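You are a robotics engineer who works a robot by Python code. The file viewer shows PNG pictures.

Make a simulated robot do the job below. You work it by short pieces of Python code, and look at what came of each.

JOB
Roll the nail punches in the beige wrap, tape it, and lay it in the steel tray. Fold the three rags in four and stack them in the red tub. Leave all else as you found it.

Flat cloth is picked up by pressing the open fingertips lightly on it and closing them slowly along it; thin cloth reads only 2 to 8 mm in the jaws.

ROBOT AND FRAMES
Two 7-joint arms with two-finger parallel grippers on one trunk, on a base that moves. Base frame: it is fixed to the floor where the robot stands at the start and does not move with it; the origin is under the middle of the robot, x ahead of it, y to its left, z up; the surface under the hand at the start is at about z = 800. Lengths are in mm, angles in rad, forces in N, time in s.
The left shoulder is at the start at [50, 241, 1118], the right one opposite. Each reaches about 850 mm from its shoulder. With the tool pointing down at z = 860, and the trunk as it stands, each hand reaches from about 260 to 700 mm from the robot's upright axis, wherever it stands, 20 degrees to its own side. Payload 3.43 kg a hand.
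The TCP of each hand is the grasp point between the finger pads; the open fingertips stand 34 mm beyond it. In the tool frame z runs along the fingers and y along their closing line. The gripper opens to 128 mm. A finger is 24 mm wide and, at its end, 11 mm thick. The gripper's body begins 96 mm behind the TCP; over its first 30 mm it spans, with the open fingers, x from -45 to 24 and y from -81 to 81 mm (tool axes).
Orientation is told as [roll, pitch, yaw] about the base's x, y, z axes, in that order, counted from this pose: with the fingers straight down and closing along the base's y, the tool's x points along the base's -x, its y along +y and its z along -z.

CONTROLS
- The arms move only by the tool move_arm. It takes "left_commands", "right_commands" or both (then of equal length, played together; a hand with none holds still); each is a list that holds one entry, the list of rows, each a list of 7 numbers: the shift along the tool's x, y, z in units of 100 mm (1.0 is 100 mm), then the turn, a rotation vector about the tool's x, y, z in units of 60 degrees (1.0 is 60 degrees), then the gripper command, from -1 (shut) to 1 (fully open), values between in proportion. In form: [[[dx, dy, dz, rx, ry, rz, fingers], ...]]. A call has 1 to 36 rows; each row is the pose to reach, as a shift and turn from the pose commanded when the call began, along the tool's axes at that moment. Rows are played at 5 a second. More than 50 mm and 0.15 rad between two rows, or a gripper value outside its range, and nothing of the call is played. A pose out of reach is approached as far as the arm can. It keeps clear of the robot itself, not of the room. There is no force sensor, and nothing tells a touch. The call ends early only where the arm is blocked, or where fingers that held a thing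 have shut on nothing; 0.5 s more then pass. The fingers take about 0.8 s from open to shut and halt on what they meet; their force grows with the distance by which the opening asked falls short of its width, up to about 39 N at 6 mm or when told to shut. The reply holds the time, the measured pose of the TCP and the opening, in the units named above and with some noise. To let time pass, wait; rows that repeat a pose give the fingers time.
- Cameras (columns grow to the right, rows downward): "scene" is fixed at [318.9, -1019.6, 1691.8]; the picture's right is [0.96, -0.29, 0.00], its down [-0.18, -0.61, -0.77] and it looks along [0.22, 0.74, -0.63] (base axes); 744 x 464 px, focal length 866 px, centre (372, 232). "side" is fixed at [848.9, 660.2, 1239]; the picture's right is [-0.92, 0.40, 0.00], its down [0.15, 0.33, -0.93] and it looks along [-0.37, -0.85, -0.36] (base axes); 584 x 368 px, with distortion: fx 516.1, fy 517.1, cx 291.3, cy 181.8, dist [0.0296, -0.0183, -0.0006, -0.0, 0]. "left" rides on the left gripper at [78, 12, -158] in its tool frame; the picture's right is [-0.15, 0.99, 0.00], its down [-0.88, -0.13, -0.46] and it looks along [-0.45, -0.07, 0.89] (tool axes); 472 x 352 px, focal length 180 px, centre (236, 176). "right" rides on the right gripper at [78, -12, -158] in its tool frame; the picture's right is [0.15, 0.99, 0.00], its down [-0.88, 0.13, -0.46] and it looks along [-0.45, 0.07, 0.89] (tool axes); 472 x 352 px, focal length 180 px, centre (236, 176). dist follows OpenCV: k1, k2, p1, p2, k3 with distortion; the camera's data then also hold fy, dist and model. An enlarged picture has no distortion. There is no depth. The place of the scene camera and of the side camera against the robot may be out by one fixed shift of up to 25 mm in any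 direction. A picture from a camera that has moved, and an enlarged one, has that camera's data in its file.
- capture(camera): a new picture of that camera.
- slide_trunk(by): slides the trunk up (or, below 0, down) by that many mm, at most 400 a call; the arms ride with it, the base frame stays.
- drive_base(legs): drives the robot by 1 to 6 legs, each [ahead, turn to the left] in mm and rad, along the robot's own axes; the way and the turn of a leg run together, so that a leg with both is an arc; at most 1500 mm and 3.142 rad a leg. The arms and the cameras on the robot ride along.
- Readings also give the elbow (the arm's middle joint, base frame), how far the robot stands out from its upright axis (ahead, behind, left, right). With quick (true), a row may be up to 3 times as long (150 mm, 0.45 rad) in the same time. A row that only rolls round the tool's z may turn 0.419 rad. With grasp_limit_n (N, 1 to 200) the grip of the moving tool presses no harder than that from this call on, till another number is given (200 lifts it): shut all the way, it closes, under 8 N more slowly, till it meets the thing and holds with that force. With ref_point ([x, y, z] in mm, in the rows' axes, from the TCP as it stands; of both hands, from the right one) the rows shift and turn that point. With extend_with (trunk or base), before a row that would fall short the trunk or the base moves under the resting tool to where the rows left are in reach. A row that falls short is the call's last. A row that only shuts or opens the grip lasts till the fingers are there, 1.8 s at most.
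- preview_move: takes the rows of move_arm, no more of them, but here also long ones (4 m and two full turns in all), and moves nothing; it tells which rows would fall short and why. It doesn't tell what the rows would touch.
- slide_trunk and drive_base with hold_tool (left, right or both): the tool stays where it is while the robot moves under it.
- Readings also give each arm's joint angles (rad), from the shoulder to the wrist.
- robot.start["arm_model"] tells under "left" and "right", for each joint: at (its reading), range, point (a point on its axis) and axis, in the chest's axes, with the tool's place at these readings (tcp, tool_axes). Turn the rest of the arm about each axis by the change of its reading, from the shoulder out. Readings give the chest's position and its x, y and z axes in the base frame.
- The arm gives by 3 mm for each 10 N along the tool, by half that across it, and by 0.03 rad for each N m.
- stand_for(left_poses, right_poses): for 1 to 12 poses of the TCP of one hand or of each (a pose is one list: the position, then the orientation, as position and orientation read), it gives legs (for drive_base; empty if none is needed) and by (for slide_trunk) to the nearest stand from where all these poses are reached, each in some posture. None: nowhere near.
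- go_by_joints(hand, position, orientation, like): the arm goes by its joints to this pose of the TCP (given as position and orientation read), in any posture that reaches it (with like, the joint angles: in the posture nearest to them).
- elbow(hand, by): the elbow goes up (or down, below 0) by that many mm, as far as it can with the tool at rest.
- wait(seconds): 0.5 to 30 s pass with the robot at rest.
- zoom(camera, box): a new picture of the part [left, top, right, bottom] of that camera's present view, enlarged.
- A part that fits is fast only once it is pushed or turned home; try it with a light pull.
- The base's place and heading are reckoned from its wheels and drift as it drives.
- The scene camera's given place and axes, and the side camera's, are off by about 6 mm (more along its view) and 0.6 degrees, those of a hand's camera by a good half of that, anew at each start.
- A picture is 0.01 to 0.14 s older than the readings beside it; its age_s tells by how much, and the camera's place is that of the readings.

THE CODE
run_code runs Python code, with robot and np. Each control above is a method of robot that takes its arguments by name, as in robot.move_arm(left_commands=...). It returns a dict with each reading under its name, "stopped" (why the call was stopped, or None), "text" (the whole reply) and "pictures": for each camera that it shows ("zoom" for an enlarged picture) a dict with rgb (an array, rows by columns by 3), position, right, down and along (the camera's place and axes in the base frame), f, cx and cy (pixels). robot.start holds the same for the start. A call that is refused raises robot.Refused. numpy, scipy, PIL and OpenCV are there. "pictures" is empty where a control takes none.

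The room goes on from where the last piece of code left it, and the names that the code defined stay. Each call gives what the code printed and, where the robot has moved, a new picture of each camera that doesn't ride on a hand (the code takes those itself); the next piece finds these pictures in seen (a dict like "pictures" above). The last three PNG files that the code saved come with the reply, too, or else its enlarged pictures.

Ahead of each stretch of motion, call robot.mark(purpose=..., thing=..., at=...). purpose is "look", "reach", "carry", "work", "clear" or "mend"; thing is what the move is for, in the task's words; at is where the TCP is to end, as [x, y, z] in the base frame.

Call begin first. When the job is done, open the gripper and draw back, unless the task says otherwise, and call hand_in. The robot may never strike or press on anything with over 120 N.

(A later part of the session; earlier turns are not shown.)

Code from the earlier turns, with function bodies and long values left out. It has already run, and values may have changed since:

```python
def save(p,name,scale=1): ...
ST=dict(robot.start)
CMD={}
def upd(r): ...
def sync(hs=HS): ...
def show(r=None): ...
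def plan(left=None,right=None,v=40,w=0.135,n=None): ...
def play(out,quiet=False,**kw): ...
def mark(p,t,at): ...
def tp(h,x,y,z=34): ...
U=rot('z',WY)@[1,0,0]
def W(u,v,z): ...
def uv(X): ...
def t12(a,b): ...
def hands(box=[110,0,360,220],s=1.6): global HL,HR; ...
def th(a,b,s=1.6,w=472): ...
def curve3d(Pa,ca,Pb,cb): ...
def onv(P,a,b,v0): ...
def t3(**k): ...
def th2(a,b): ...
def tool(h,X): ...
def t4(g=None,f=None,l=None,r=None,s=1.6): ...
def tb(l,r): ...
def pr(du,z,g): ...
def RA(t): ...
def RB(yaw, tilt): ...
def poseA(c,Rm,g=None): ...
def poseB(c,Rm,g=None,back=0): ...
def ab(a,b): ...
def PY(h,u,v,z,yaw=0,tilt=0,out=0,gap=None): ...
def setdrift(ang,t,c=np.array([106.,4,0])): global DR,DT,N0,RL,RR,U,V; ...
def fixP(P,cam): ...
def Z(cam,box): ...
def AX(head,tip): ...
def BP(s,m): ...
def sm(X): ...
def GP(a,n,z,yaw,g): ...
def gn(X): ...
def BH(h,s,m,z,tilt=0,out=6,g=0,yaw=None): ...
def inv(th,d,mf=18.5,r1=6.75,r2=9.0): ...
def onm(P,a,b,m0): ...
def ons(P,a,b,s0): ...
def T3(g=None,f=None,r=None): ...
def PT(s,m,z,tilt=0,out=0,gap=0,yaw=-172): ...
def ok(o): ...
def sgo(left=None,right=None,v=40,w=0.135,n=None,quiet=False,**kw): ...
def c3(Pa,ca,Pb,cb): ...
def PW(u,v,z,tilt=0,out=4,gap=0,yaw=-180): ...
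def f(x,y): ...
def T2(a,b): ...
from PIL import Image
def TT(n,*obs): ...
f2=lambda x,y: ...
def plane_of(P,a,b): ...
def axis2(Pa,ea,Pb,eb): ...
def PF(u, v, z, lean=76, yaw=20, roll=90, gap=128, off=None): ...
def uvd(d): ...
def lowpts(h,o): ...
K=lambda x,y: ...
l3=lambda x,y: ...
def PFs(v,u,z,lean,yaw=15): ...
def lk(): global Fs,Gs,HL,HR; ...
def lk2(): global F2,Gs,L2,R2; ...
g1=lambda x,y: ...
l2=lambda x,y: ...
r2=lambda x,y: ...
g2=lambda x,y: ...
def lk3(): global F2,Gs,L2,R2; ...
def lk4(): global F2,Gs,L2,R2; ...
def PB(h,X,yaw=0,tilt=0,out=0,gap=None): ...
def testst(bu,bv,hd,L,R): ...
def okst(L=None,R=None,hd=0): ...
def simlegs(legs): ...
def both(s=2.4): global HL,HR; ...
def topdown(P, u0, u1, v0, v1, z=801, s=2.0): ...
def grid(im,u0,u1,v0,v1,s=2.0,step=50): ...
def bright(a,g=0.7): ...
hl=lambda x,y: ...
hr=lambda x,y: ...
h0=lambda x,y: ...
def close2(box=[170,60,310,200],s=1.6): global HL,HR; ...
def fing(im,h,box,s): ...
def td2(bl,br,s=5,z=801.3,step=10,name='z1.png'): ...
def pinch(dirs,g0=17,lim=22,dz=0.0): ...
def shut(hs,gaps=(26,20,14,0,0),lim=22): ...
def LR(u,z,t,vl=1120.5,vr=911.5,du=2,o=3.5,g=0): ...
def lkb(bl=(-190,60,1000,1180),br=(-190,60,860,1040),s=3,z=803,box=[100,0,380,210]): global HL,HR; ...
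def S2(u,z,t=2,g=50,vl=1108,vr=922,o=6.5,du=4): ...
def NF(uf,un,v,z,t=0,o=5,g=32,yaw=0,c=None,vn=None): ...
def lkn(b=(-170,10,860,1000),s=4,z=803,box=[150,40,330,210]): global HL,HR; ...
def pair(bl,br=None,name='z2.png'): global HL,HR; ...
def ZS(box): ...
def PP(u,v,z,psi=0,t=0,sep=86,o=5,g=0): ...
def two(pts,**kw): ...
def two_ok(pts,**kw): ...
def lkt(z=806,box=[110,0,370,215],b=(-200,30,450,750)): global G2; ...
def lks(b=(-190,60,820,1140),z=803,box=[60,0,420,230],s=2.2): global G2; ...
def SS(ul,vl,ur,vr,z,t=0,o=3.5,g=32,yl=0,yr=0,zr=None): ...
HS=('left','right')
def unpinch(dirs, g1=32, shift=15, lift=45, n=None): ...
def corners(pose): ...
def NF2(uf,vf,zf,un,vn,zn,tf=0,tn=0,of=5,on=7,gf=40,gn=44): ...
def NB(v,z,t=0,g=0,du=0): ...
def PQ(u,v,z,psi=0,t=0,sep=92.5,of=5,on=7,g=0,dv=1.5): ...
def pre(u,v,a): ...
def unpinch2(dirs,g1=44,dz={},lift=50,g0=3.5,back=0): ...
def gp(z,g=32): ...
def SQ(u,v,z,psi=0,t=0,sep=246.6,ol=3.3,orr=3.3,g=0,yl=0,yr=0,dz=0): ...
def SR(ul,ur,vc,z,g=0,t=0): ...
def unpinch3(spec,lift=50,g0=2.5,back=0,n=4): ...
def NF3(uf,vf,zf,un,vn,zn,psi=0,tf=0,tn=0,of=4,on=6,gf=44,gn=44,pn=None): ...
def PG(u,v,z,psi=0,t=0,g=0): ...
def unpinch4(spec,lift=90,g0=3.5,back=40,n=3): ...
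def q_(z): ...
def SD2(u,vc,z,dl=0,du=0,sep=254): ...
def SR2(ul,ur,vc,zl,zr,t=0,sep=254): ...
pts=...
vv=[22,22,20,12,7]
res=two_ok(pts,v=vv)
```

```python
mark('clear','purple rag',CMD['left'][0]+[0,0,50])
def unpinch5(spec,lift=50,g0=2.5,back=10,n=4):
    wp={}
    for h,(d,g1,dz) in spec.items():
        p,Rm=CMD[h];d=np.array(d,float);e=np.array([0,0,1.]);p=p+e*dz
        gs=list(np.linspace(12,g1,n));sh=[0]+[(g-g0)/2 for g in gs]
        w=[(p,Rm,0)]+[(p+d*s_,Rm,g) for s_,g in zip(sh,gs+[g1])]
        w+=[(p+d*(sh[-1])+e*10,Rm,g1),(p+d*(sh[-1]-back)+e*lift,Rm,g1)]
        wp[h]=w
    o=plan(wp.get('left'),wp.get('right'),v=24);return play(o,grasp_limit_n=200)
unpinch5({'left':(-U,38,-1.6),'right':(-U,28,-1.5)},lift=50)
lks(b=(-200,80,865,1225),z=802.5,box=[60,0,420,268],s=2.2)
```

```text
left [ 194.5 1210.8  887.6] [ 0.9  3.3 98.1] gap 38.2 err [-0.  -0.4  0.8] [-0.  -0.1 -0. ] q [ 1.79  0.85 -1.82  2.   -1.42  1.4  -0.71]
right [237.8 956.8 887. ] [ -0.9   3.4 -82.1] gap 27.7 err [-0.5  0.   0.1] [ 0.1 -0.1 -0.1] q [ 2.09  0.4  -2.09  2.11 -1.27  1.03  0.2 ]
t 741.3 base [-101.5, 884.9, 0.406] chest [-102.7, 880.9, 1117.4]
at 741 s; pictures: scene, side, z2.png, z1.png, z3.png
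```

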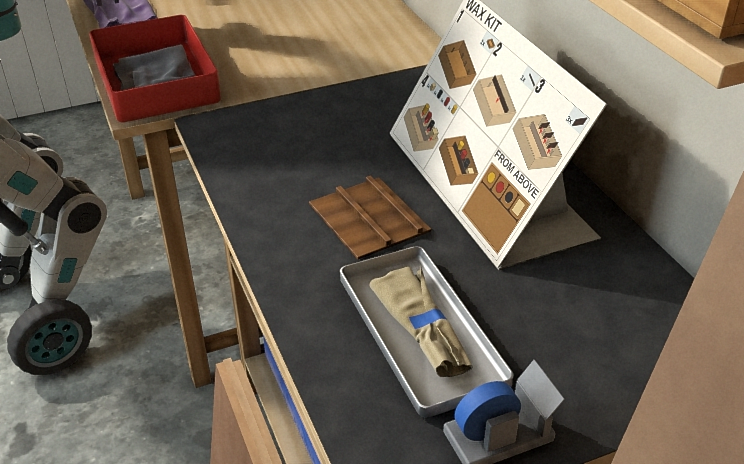

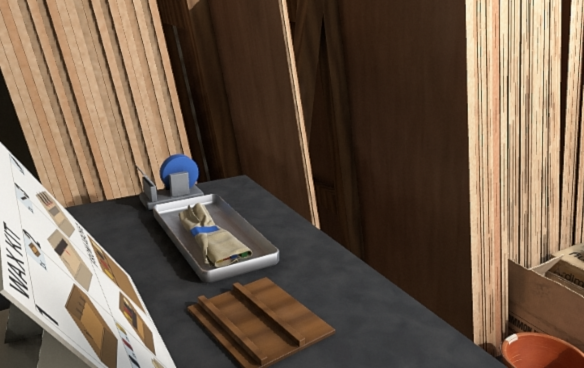

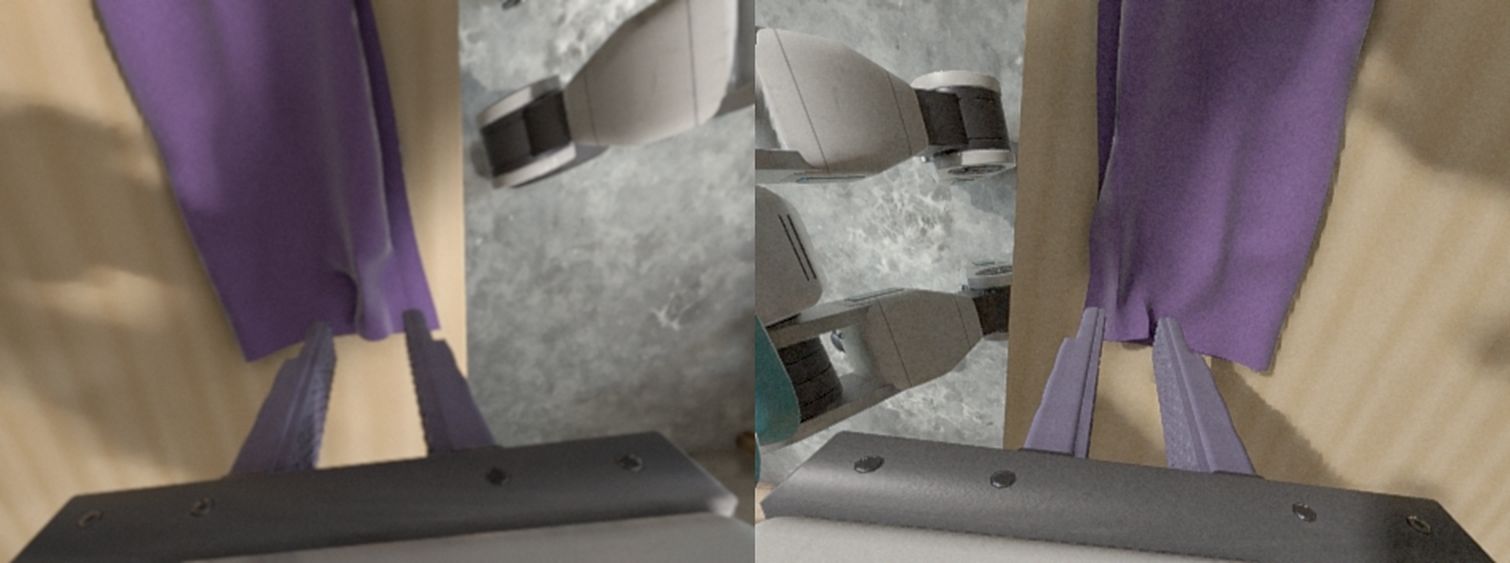

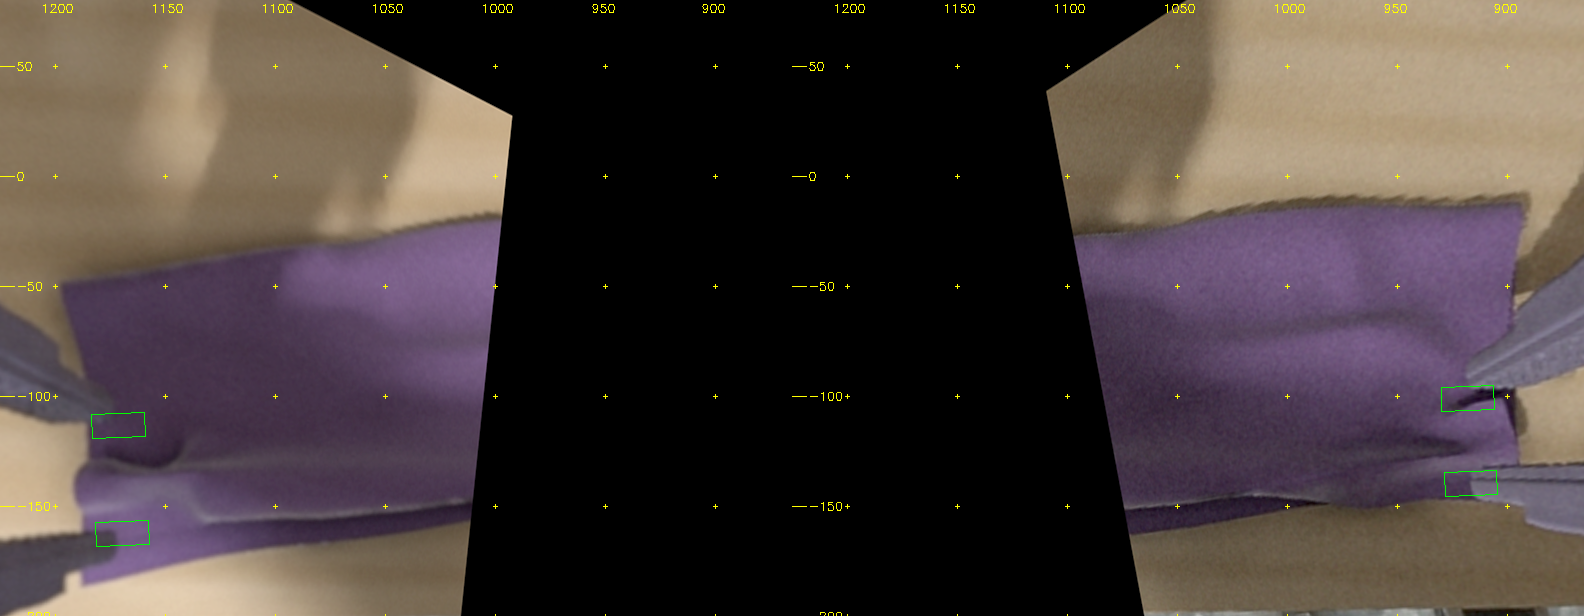

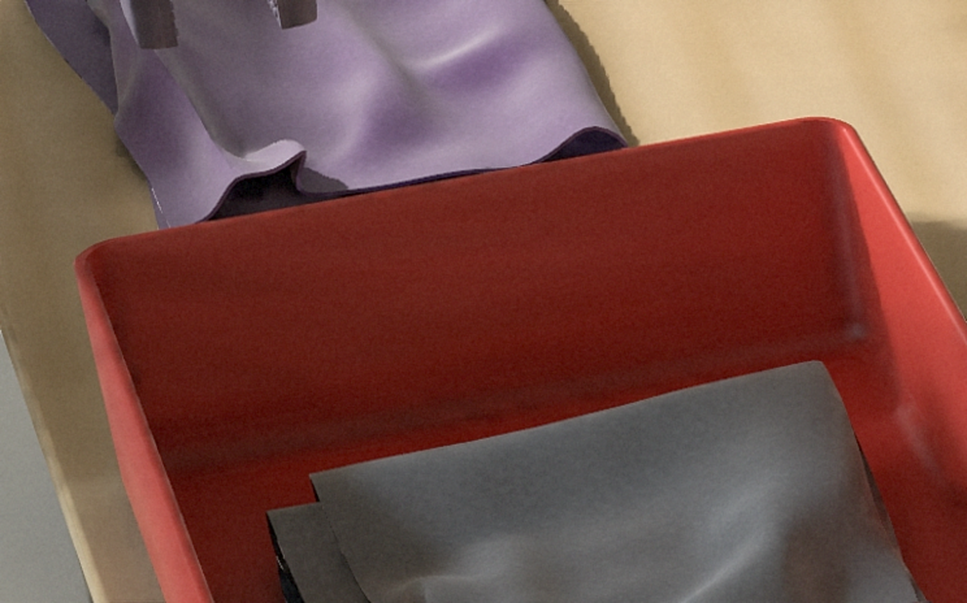

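```python
HL=Z('left',[195,105,295,180]);HR=Z('right',[195,105,295,180])
Image.fromarray(np.hstack([bright(HL['rgb'],.55),bright(HR['rgb'],.55)])).resize((1699,634),Image.LANCZOS).save('z2.png')
td2((-200,-100,1100,1210),(-170,-70,880,990),s=7,z=803)
```

```text
at 741 s; pictures: z2.png, z1.png
```

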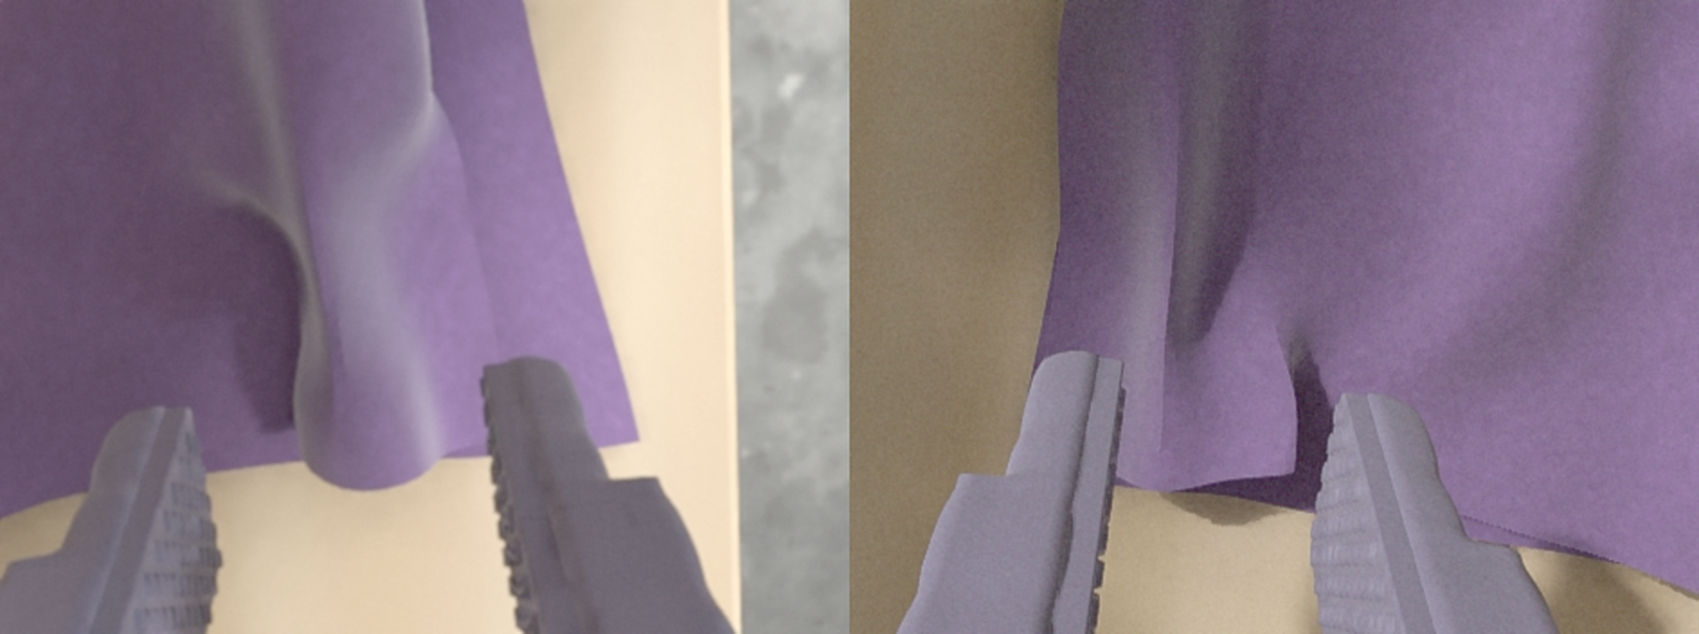

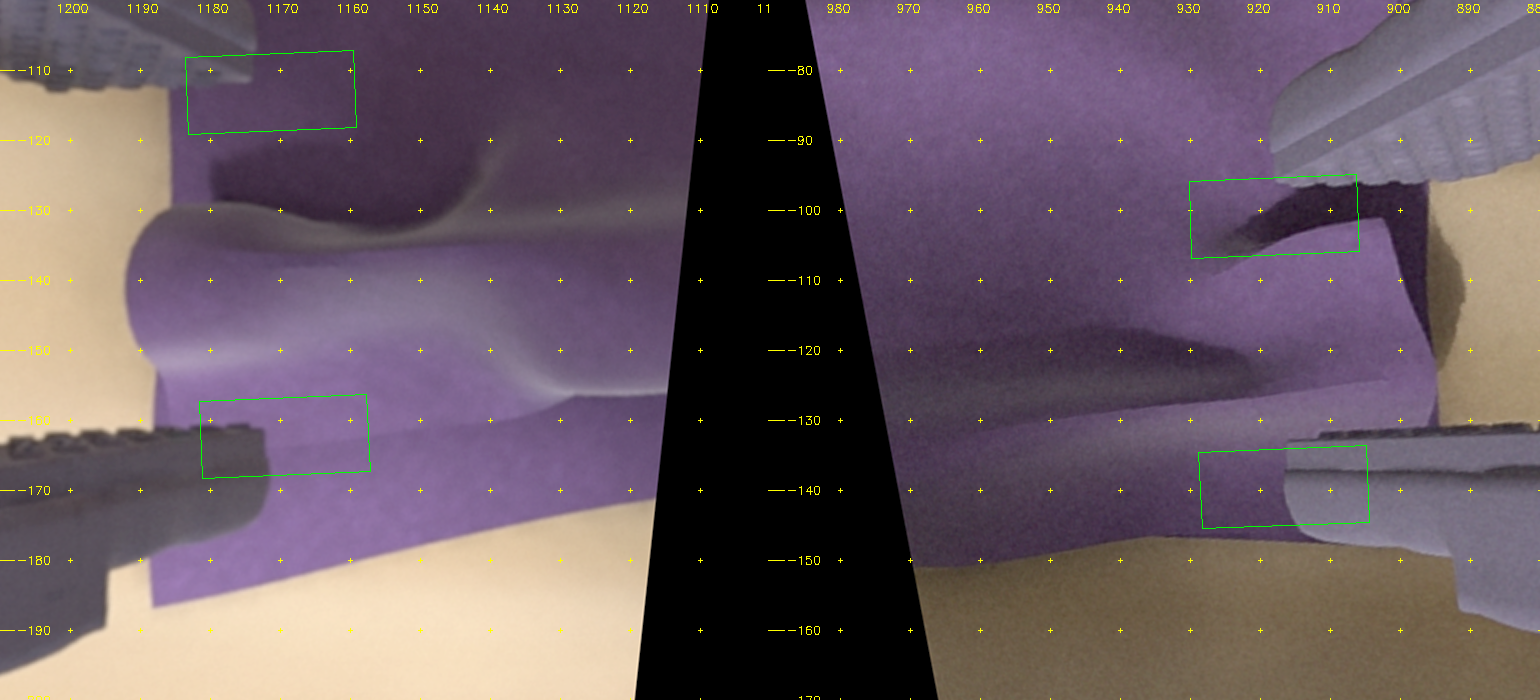

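```python
p1=(PY('left',-50,1050,868,52,0,-1,40),PY('right',-131,917,855,54,0,-1,38))
p2=NF3(-29,916,838,-133,918,838,0,0,0,4,4.5)
res=two_ok([p1,p2]);print(res)
if res[1][0]:
    mark('reach','purple rag',p2[1][0])
    two([p1,p2])
    lks(b=(-180,30,850,1010),z=802.5,box=[110,20,370,215],s=3.6)
```

```text
(12, (True, 'every row is in reach'))
left [329.9 966.9 871.5] [  -0.2   -4.2 -174.4] gap 44.3 err [-0.3  0.2 -0.4] [ 0.2  0.2 -0.2] q [ 1.75 -0.13 -1.85  1.23 -1.24  1.4   0.99]
right [221.  957.5 872. ] [ 0.1 -4.5  5.9] gap 44.6 err [-0.5 -0.3  0.1] [ 0.1 -0.   0.2] q [ 2.    0.33 -2.    2.16 -1.45  1.16 -1.11]
t 744.3 base [-101.5, 885.0, 0.406] chest [-102.9, 881.0, 1116.9]
at 744 s; pictures: scene, side, z2.png, z1.png, z3.png
```

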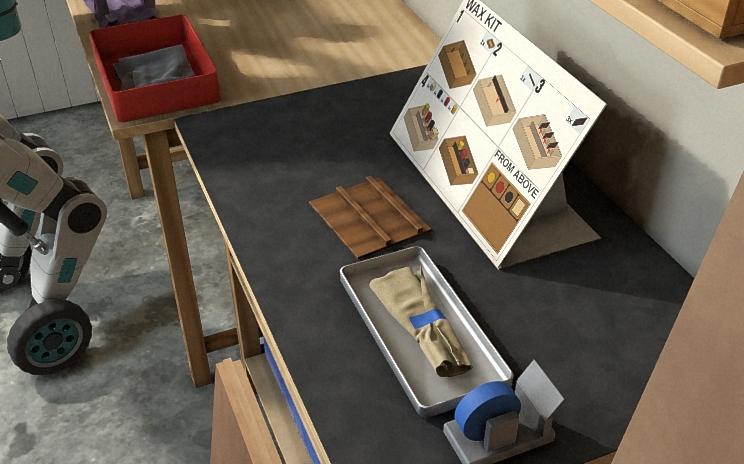

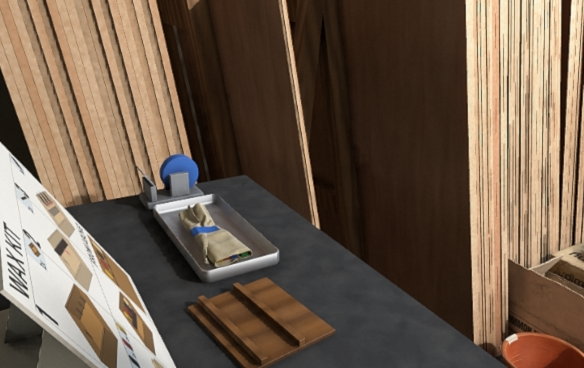

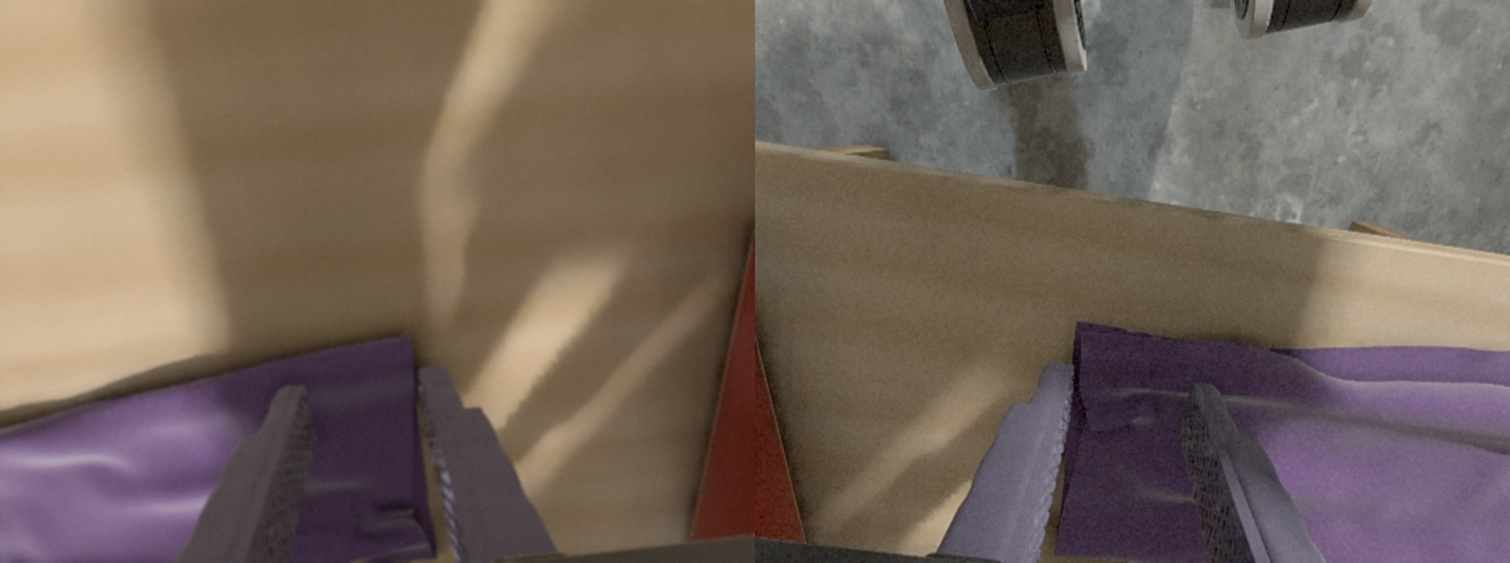

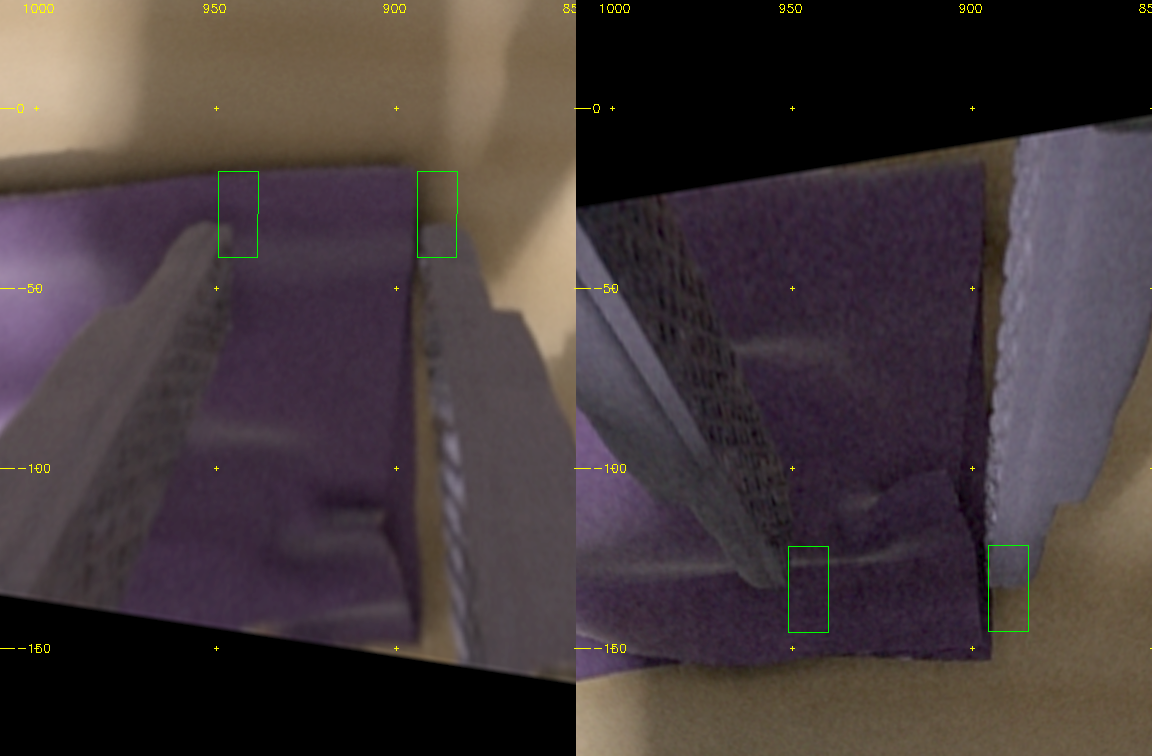

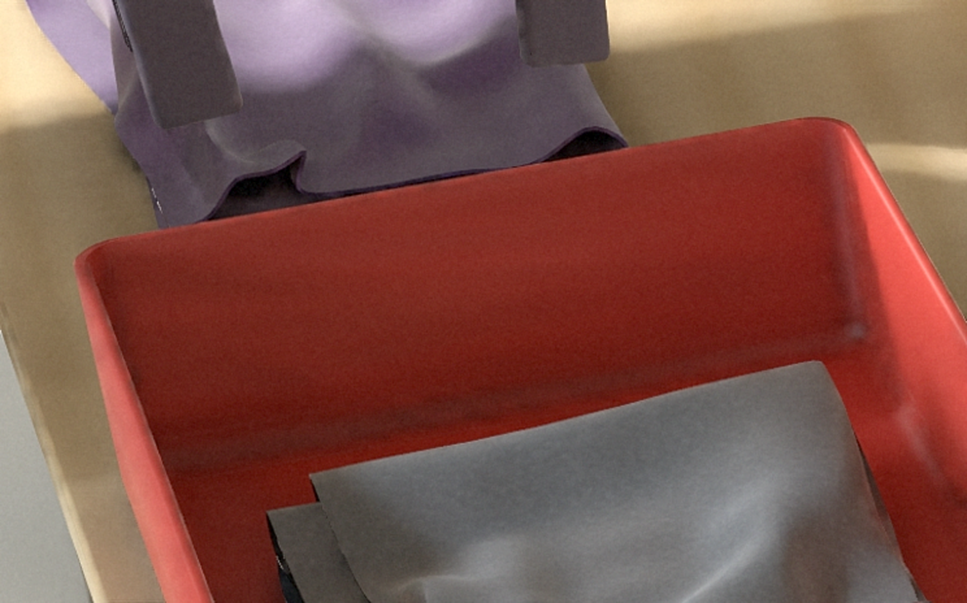

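```python
def q_(z): return NF3(-31,915.3,z+1.1,-135.5,914,z,0,0,-1.7,4,4.5,42,44)
print(corners(q_(800.7)[1]))
mark('reach','purple rag',q_(800.7)[1][0])
two([q_(811),q_(800.7)],v=[25,6])
close2([185,85,295,195]);Image.open('z3.png').save('z1.png')
mark('work','purple rag',CMD['right'][0])
r=play(plan([(None,None,g) for g in (36,30,25,20)],[(None,None,g) for g in (38,32,26,20)]),grasp_limit_n=22)
close2([190,80,290,180])
G2=ZS([85,0,165,25]);save(dict(rgb=bright(G2['rgb'],.6)),'z2.png',1.3)
```

```text
[[-123.5  892.   801. ]
 [-147.5  892.   799.1]
 [-123.5  881.   800.7]
 [-147.5  881.   798.8]
 [-123.5  936.   802.3]
 [-147.5  936.   800.4]
 [-123.5  947.   802.6]
 [-147.5  947.   800.7]]
left [328.2 965.8 836.3] [  -0.2   -4.1 -174.5] gap 41.0 err [-0.1 -0.1  0.6] [ 0.2  0.1 -0.3] q [ 1.69 -0.14 -1.89  1.22 -1.28  1.34  0.99]
right [219.2 952.9 836.7] [ 1.5 -4.5  5.7] gap 41.8 err [-0.3  0.3  2.1] [-0.2 -0.   0.1] q [ 1.93  0.33 -2.07  2.18 -1.58  1.09 -1.04]
t 745.7 base [-101.5, 884.9, 0.406] chest [-103.2, 880.7, 1117.0]
left [328.  966.1 836.6] [   0.2   -4.2 -174.5] gap 18.4 err [-0.3  0.2  0.9] [-0.2  0.2 -0.2] q [ 1.69 -0.13 -1.89  1.23 -1.27  1.34  0.99]
right [219.2 953.6 836.7] [ 2.  -4.6  5.6] gap 18.4 err [-0.3  1.   2.1] [ 0.3 -0.1  0. ] q [ 1.93  0.33 -2.06  2.19 -1.59  1.09 -1.04]
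t 748.3 base [-101.5, 885.0, 0.406] chest [-103.0, 880.9, 1116.9]
at 748 s; pictures: scene, side, z1.png, z3.png, z2.png
```

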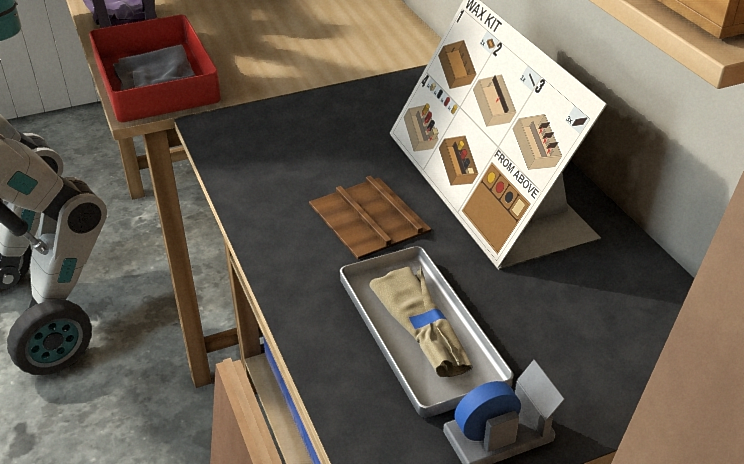

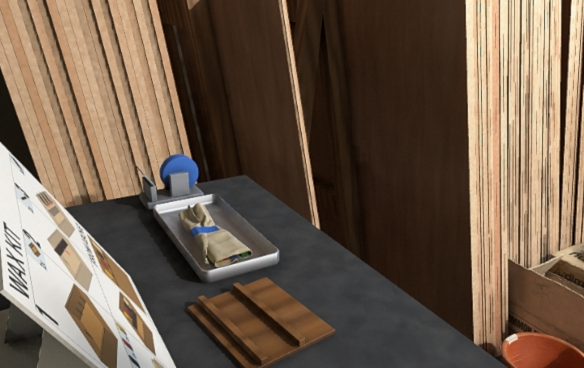

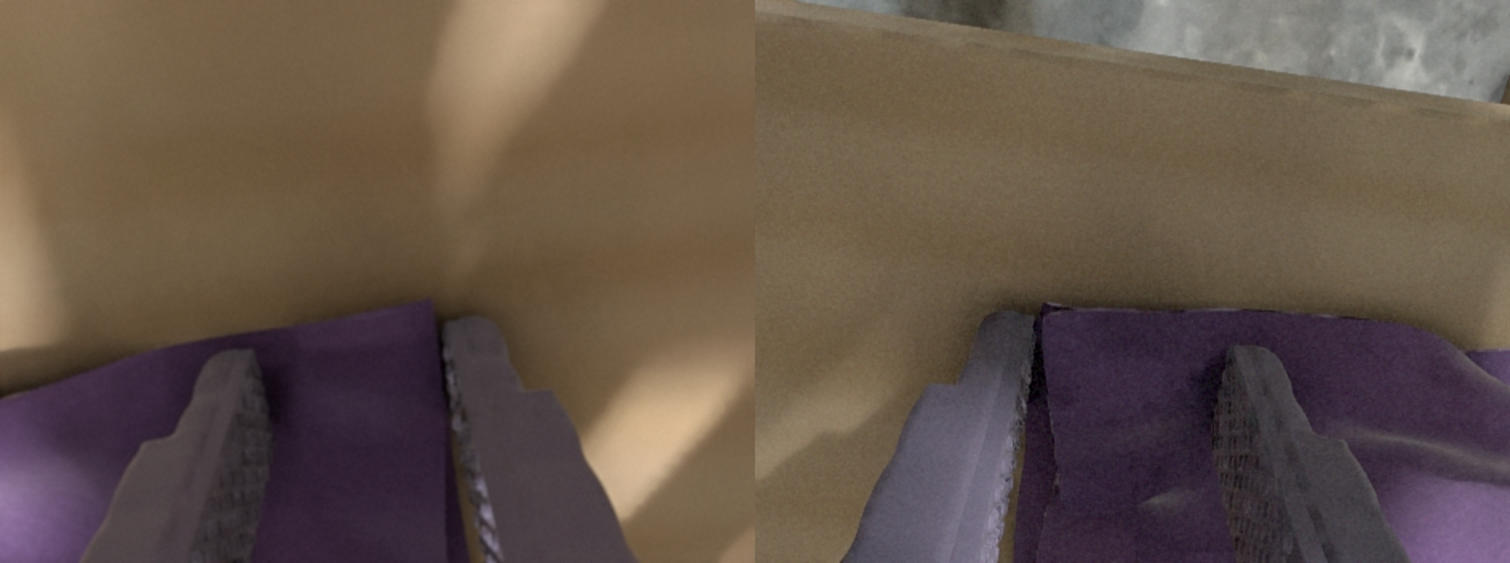

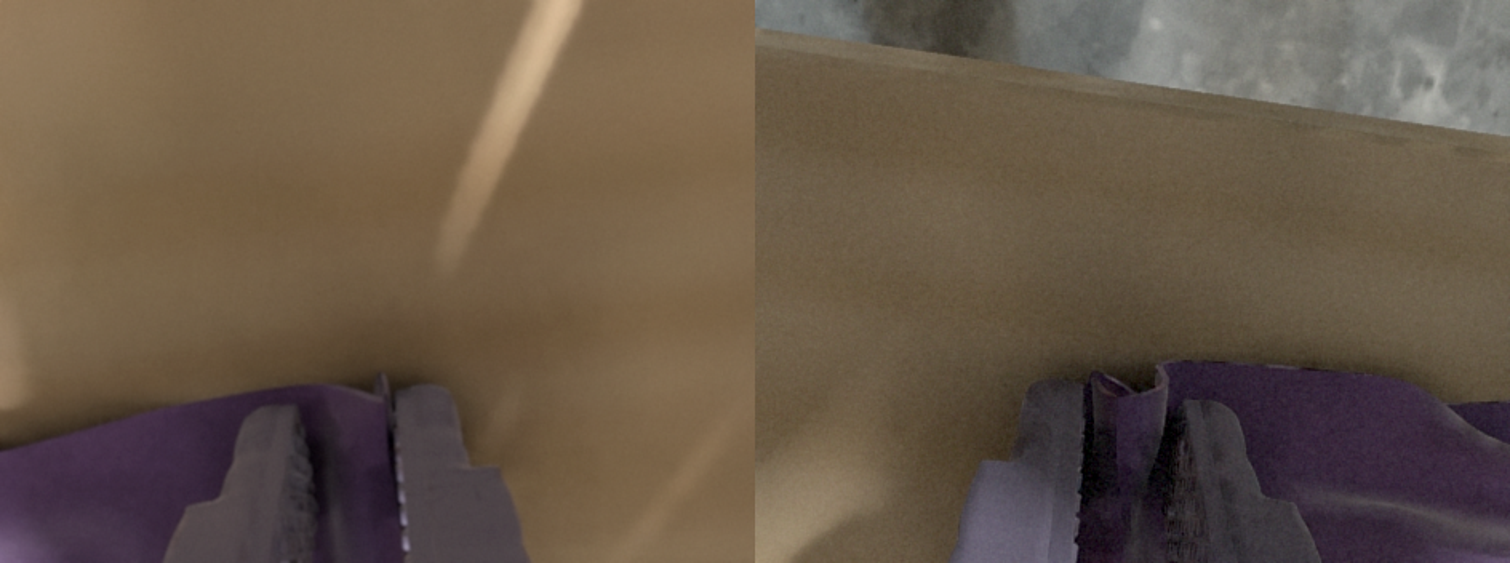

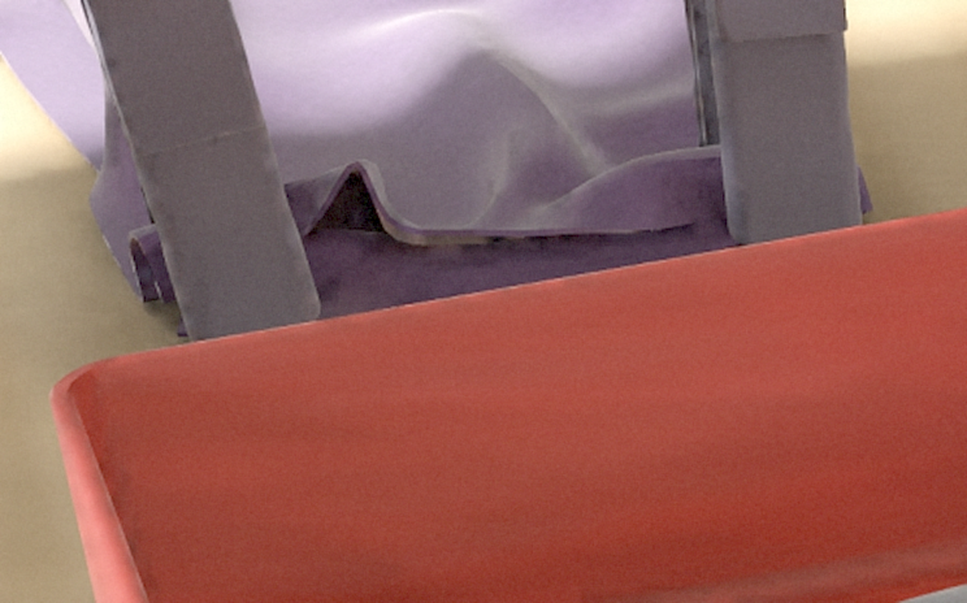

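```python
shut(HS,gaps=(14,0),lim=22)
def PP3(u,v,z,psi=0,t=0,g=0,dn=0):
    L,R=PQ(u,v,z,psi,t,104.5,4,4.5,g,-1.3);return L,(R[0]+np.array([0,0,dn]),R[1],R[2])
mark('carry','purple rag',PP3(-83,927,882)[1][0])
two([PP3(-83.2,915,820),PP3(-83,927,882)],v=[12,25])
pair([130,40,350,205])
G2=ZS([80,0,180,40]);save(dict(rgb=bright(G2['rgb'],.7)),'z3.png',1.3)
```

```text
left [327.3 965.4 836.5] [ 1.000e-01 -4.300e+00 -1.745e+02] gap 4.3 err [-1.  -0.5  0.8] [-0.1  0.3 -0.2] q [ 1.69 -0.13 -1.89  1.23 -1.27  1.34  0.99]
right [219.5 952.9 836.8] [ 1.8 -4.7  5.6] gap 3.6 err [-0.   0.3  2.2] [ 0.1 -0.2  0. ] q [ 1.93  0.33 -2.06  2.19 -1.59  1.09 -1.04]
t 750.4 base [-101.5, 885.0, 0.406] chest [-103.2, 880.8, 1116.9]
left [327.  978.6 916.6] [ 1.000e-01 -4.300e+00 -1.746e+02] gap 4.3 err [-0.3  0.4  0.7] [-0.1  0.3 -0.3] q [ 1.82 -0.08 -1.79  1.26 -1.19  1.47  0.97]
right [218.6 965.6 915.8] [ 0.  -4.8  5.7] gap 3.6 err [ 0.1 -0.3 -0.1] [ 0.  -0.3 -0.1] q [ 2.06  0.33 -1.91  2.13 -1.32  1.24 -1.15]
t 751.9 base [-101.5, 885.0, 0.406] chest [-102.6, 880.8, 1117.2]
at 752 s; pictures: scene, side, z2.png, z3.png
```

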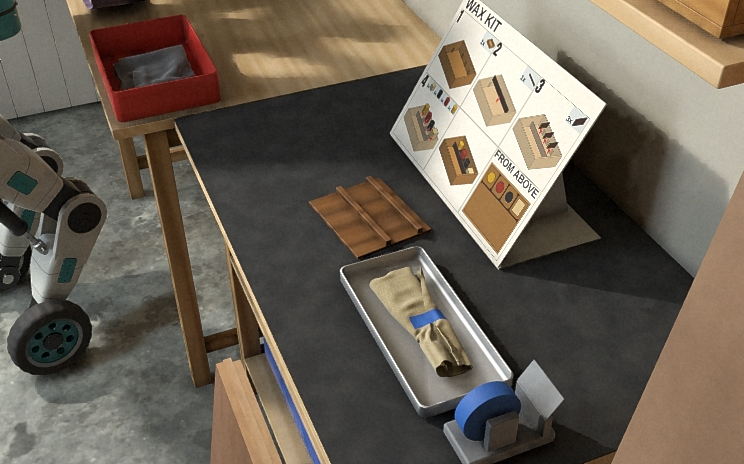

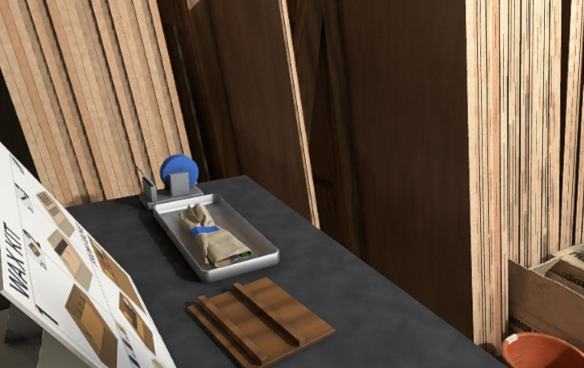

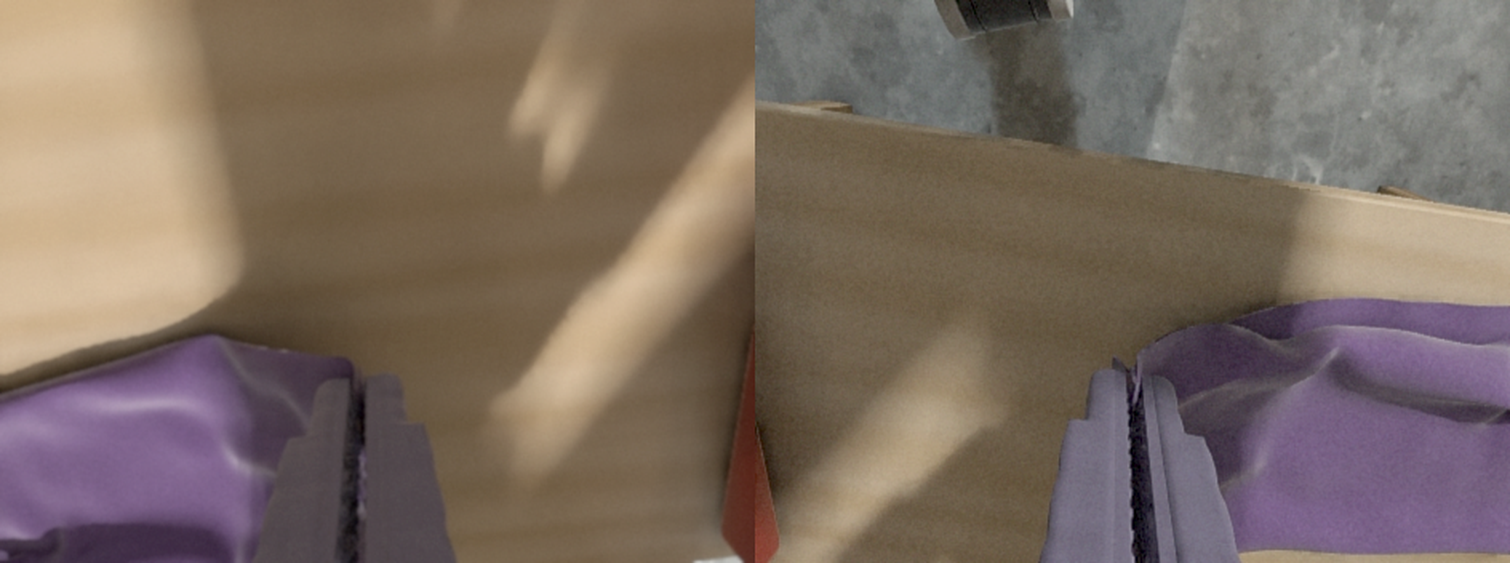

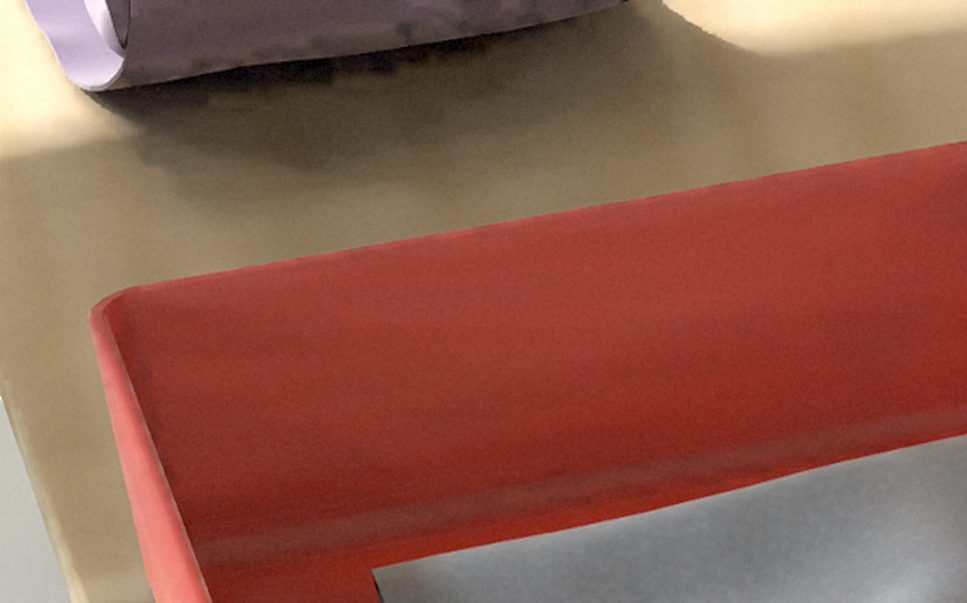

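```python
B=uv(np.array(ST['robot x, y, heading'][:2]+[0]))[:2]
for vt,tt in ((560,12),(575,14),(590,16),(600,20)):
    c=pre(-78,vt,0.96)
    pts=[PP3(-85,958,960,2),PP3(-88,1000,1050,6,3),PP3(-60,1020,1118,22,tt*0.6),PP3(c[0],c[1],1152,55,tt)]
    res=two_ok(pts,v=36);print(vt,tt,c,res)
    if res[1][0]: break
if res[1][0]:
    mark('carry','purple rag',W(-130,vt,1186))
    two(pts,v=36)
    pair([150,50,330,185])
```

```text
560 12 [  17.54720302 1012.07097042] (14, (True, 'every row is in reach'))
left [ 384.7 1118.2 1185.1] [  12.2   -3.8 -120.1] gap 4.3 err [ 0.1  0.  -0.1] [ 0.  -0.2  0. ] q [ 2.18  0.07 -1.71  0.74 -0.96  1.76  1.4 ]
right [ 331.6 1022.9 1185.1] [-12.   -4.3  61.6] gap 3.6 err [-0.5  0.9 -0.1] [-0.1  0.1 -0.1] q [ 2.31  0.15 -1.64  1.23 -1.12  1.86 -2.72]
t 755.2 base [-101.5, 885.0, 0.406] chest [-103.0, 881.1, 1117.2]
at 755 s; pictures: scene, side, z2.png
```

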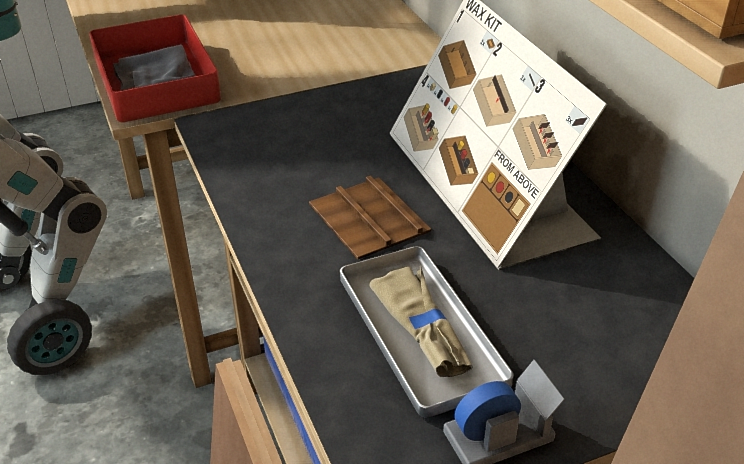

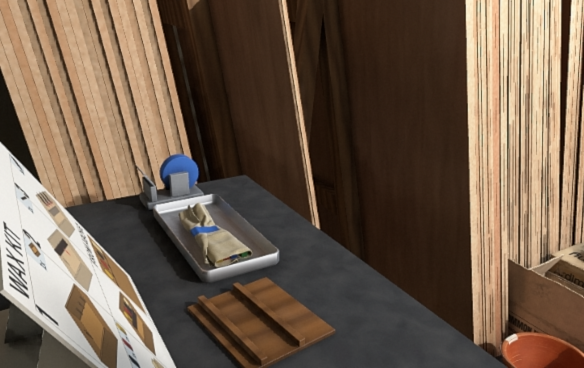

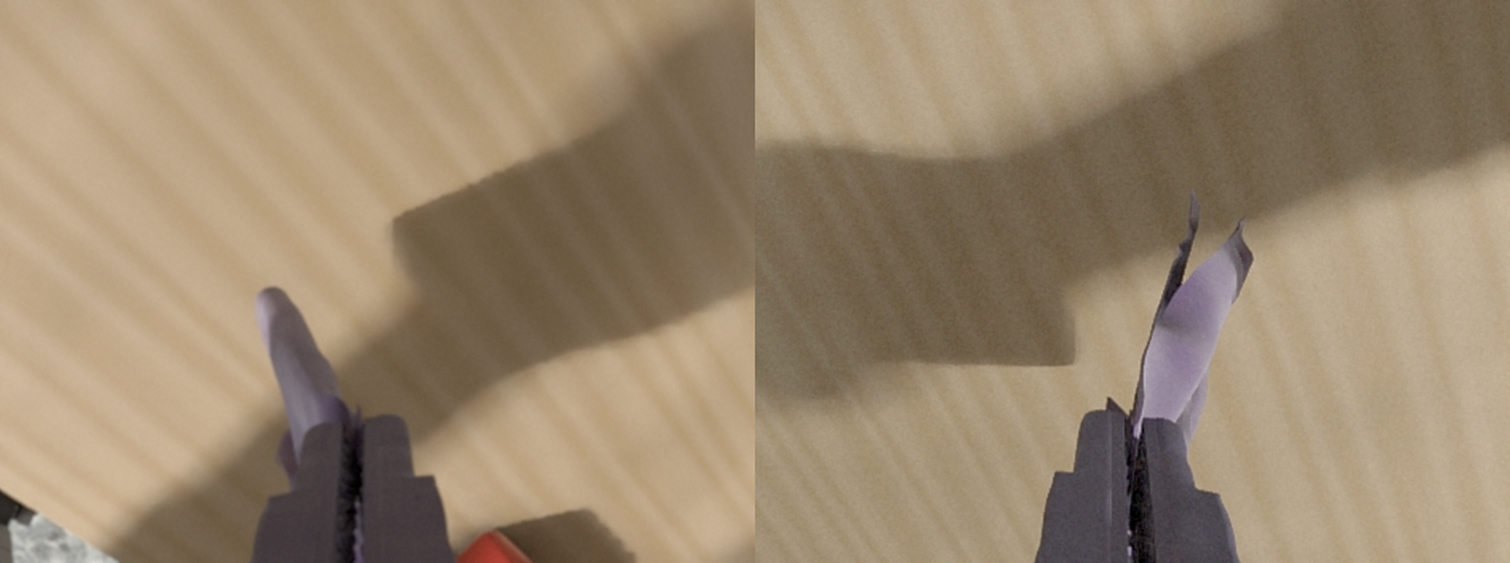

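```python
r=robot.drive_base(legs=[[0,-0.925]]);upd(r);sync();show(r)
print(uv(tp('left',0,0)),uv(tp('right',0,0)))
lkt(z=815)
```

```text
left [ 372.6  620.6 1185.8] [  12.1   -4.  -174.6] gap 4.3 err [0. 0. 0.] [0. 0. 0.] q [ 2.18  0.07 -1.71  0.73 -0.96  1.76  1.4 ]
right [ 264.   608.3 1185.4] [-12.2  -4.4   7.1] gap 3.6 err [0. 0. 0.] [0. 0. 0.] q [ 2.31  0.15 -1.64  1.23 -1.12  1.86 -2.72]
t 761.2 base [-99.8, 878.1, -0.551] chest [-102.8, 880.7, 1117.2]
[ -21.4  560.2 1152.6] [-125.6  558.8 1152.3]
at 762 s; pictures: scene, side, z2.png, z3.png, z1.png
```

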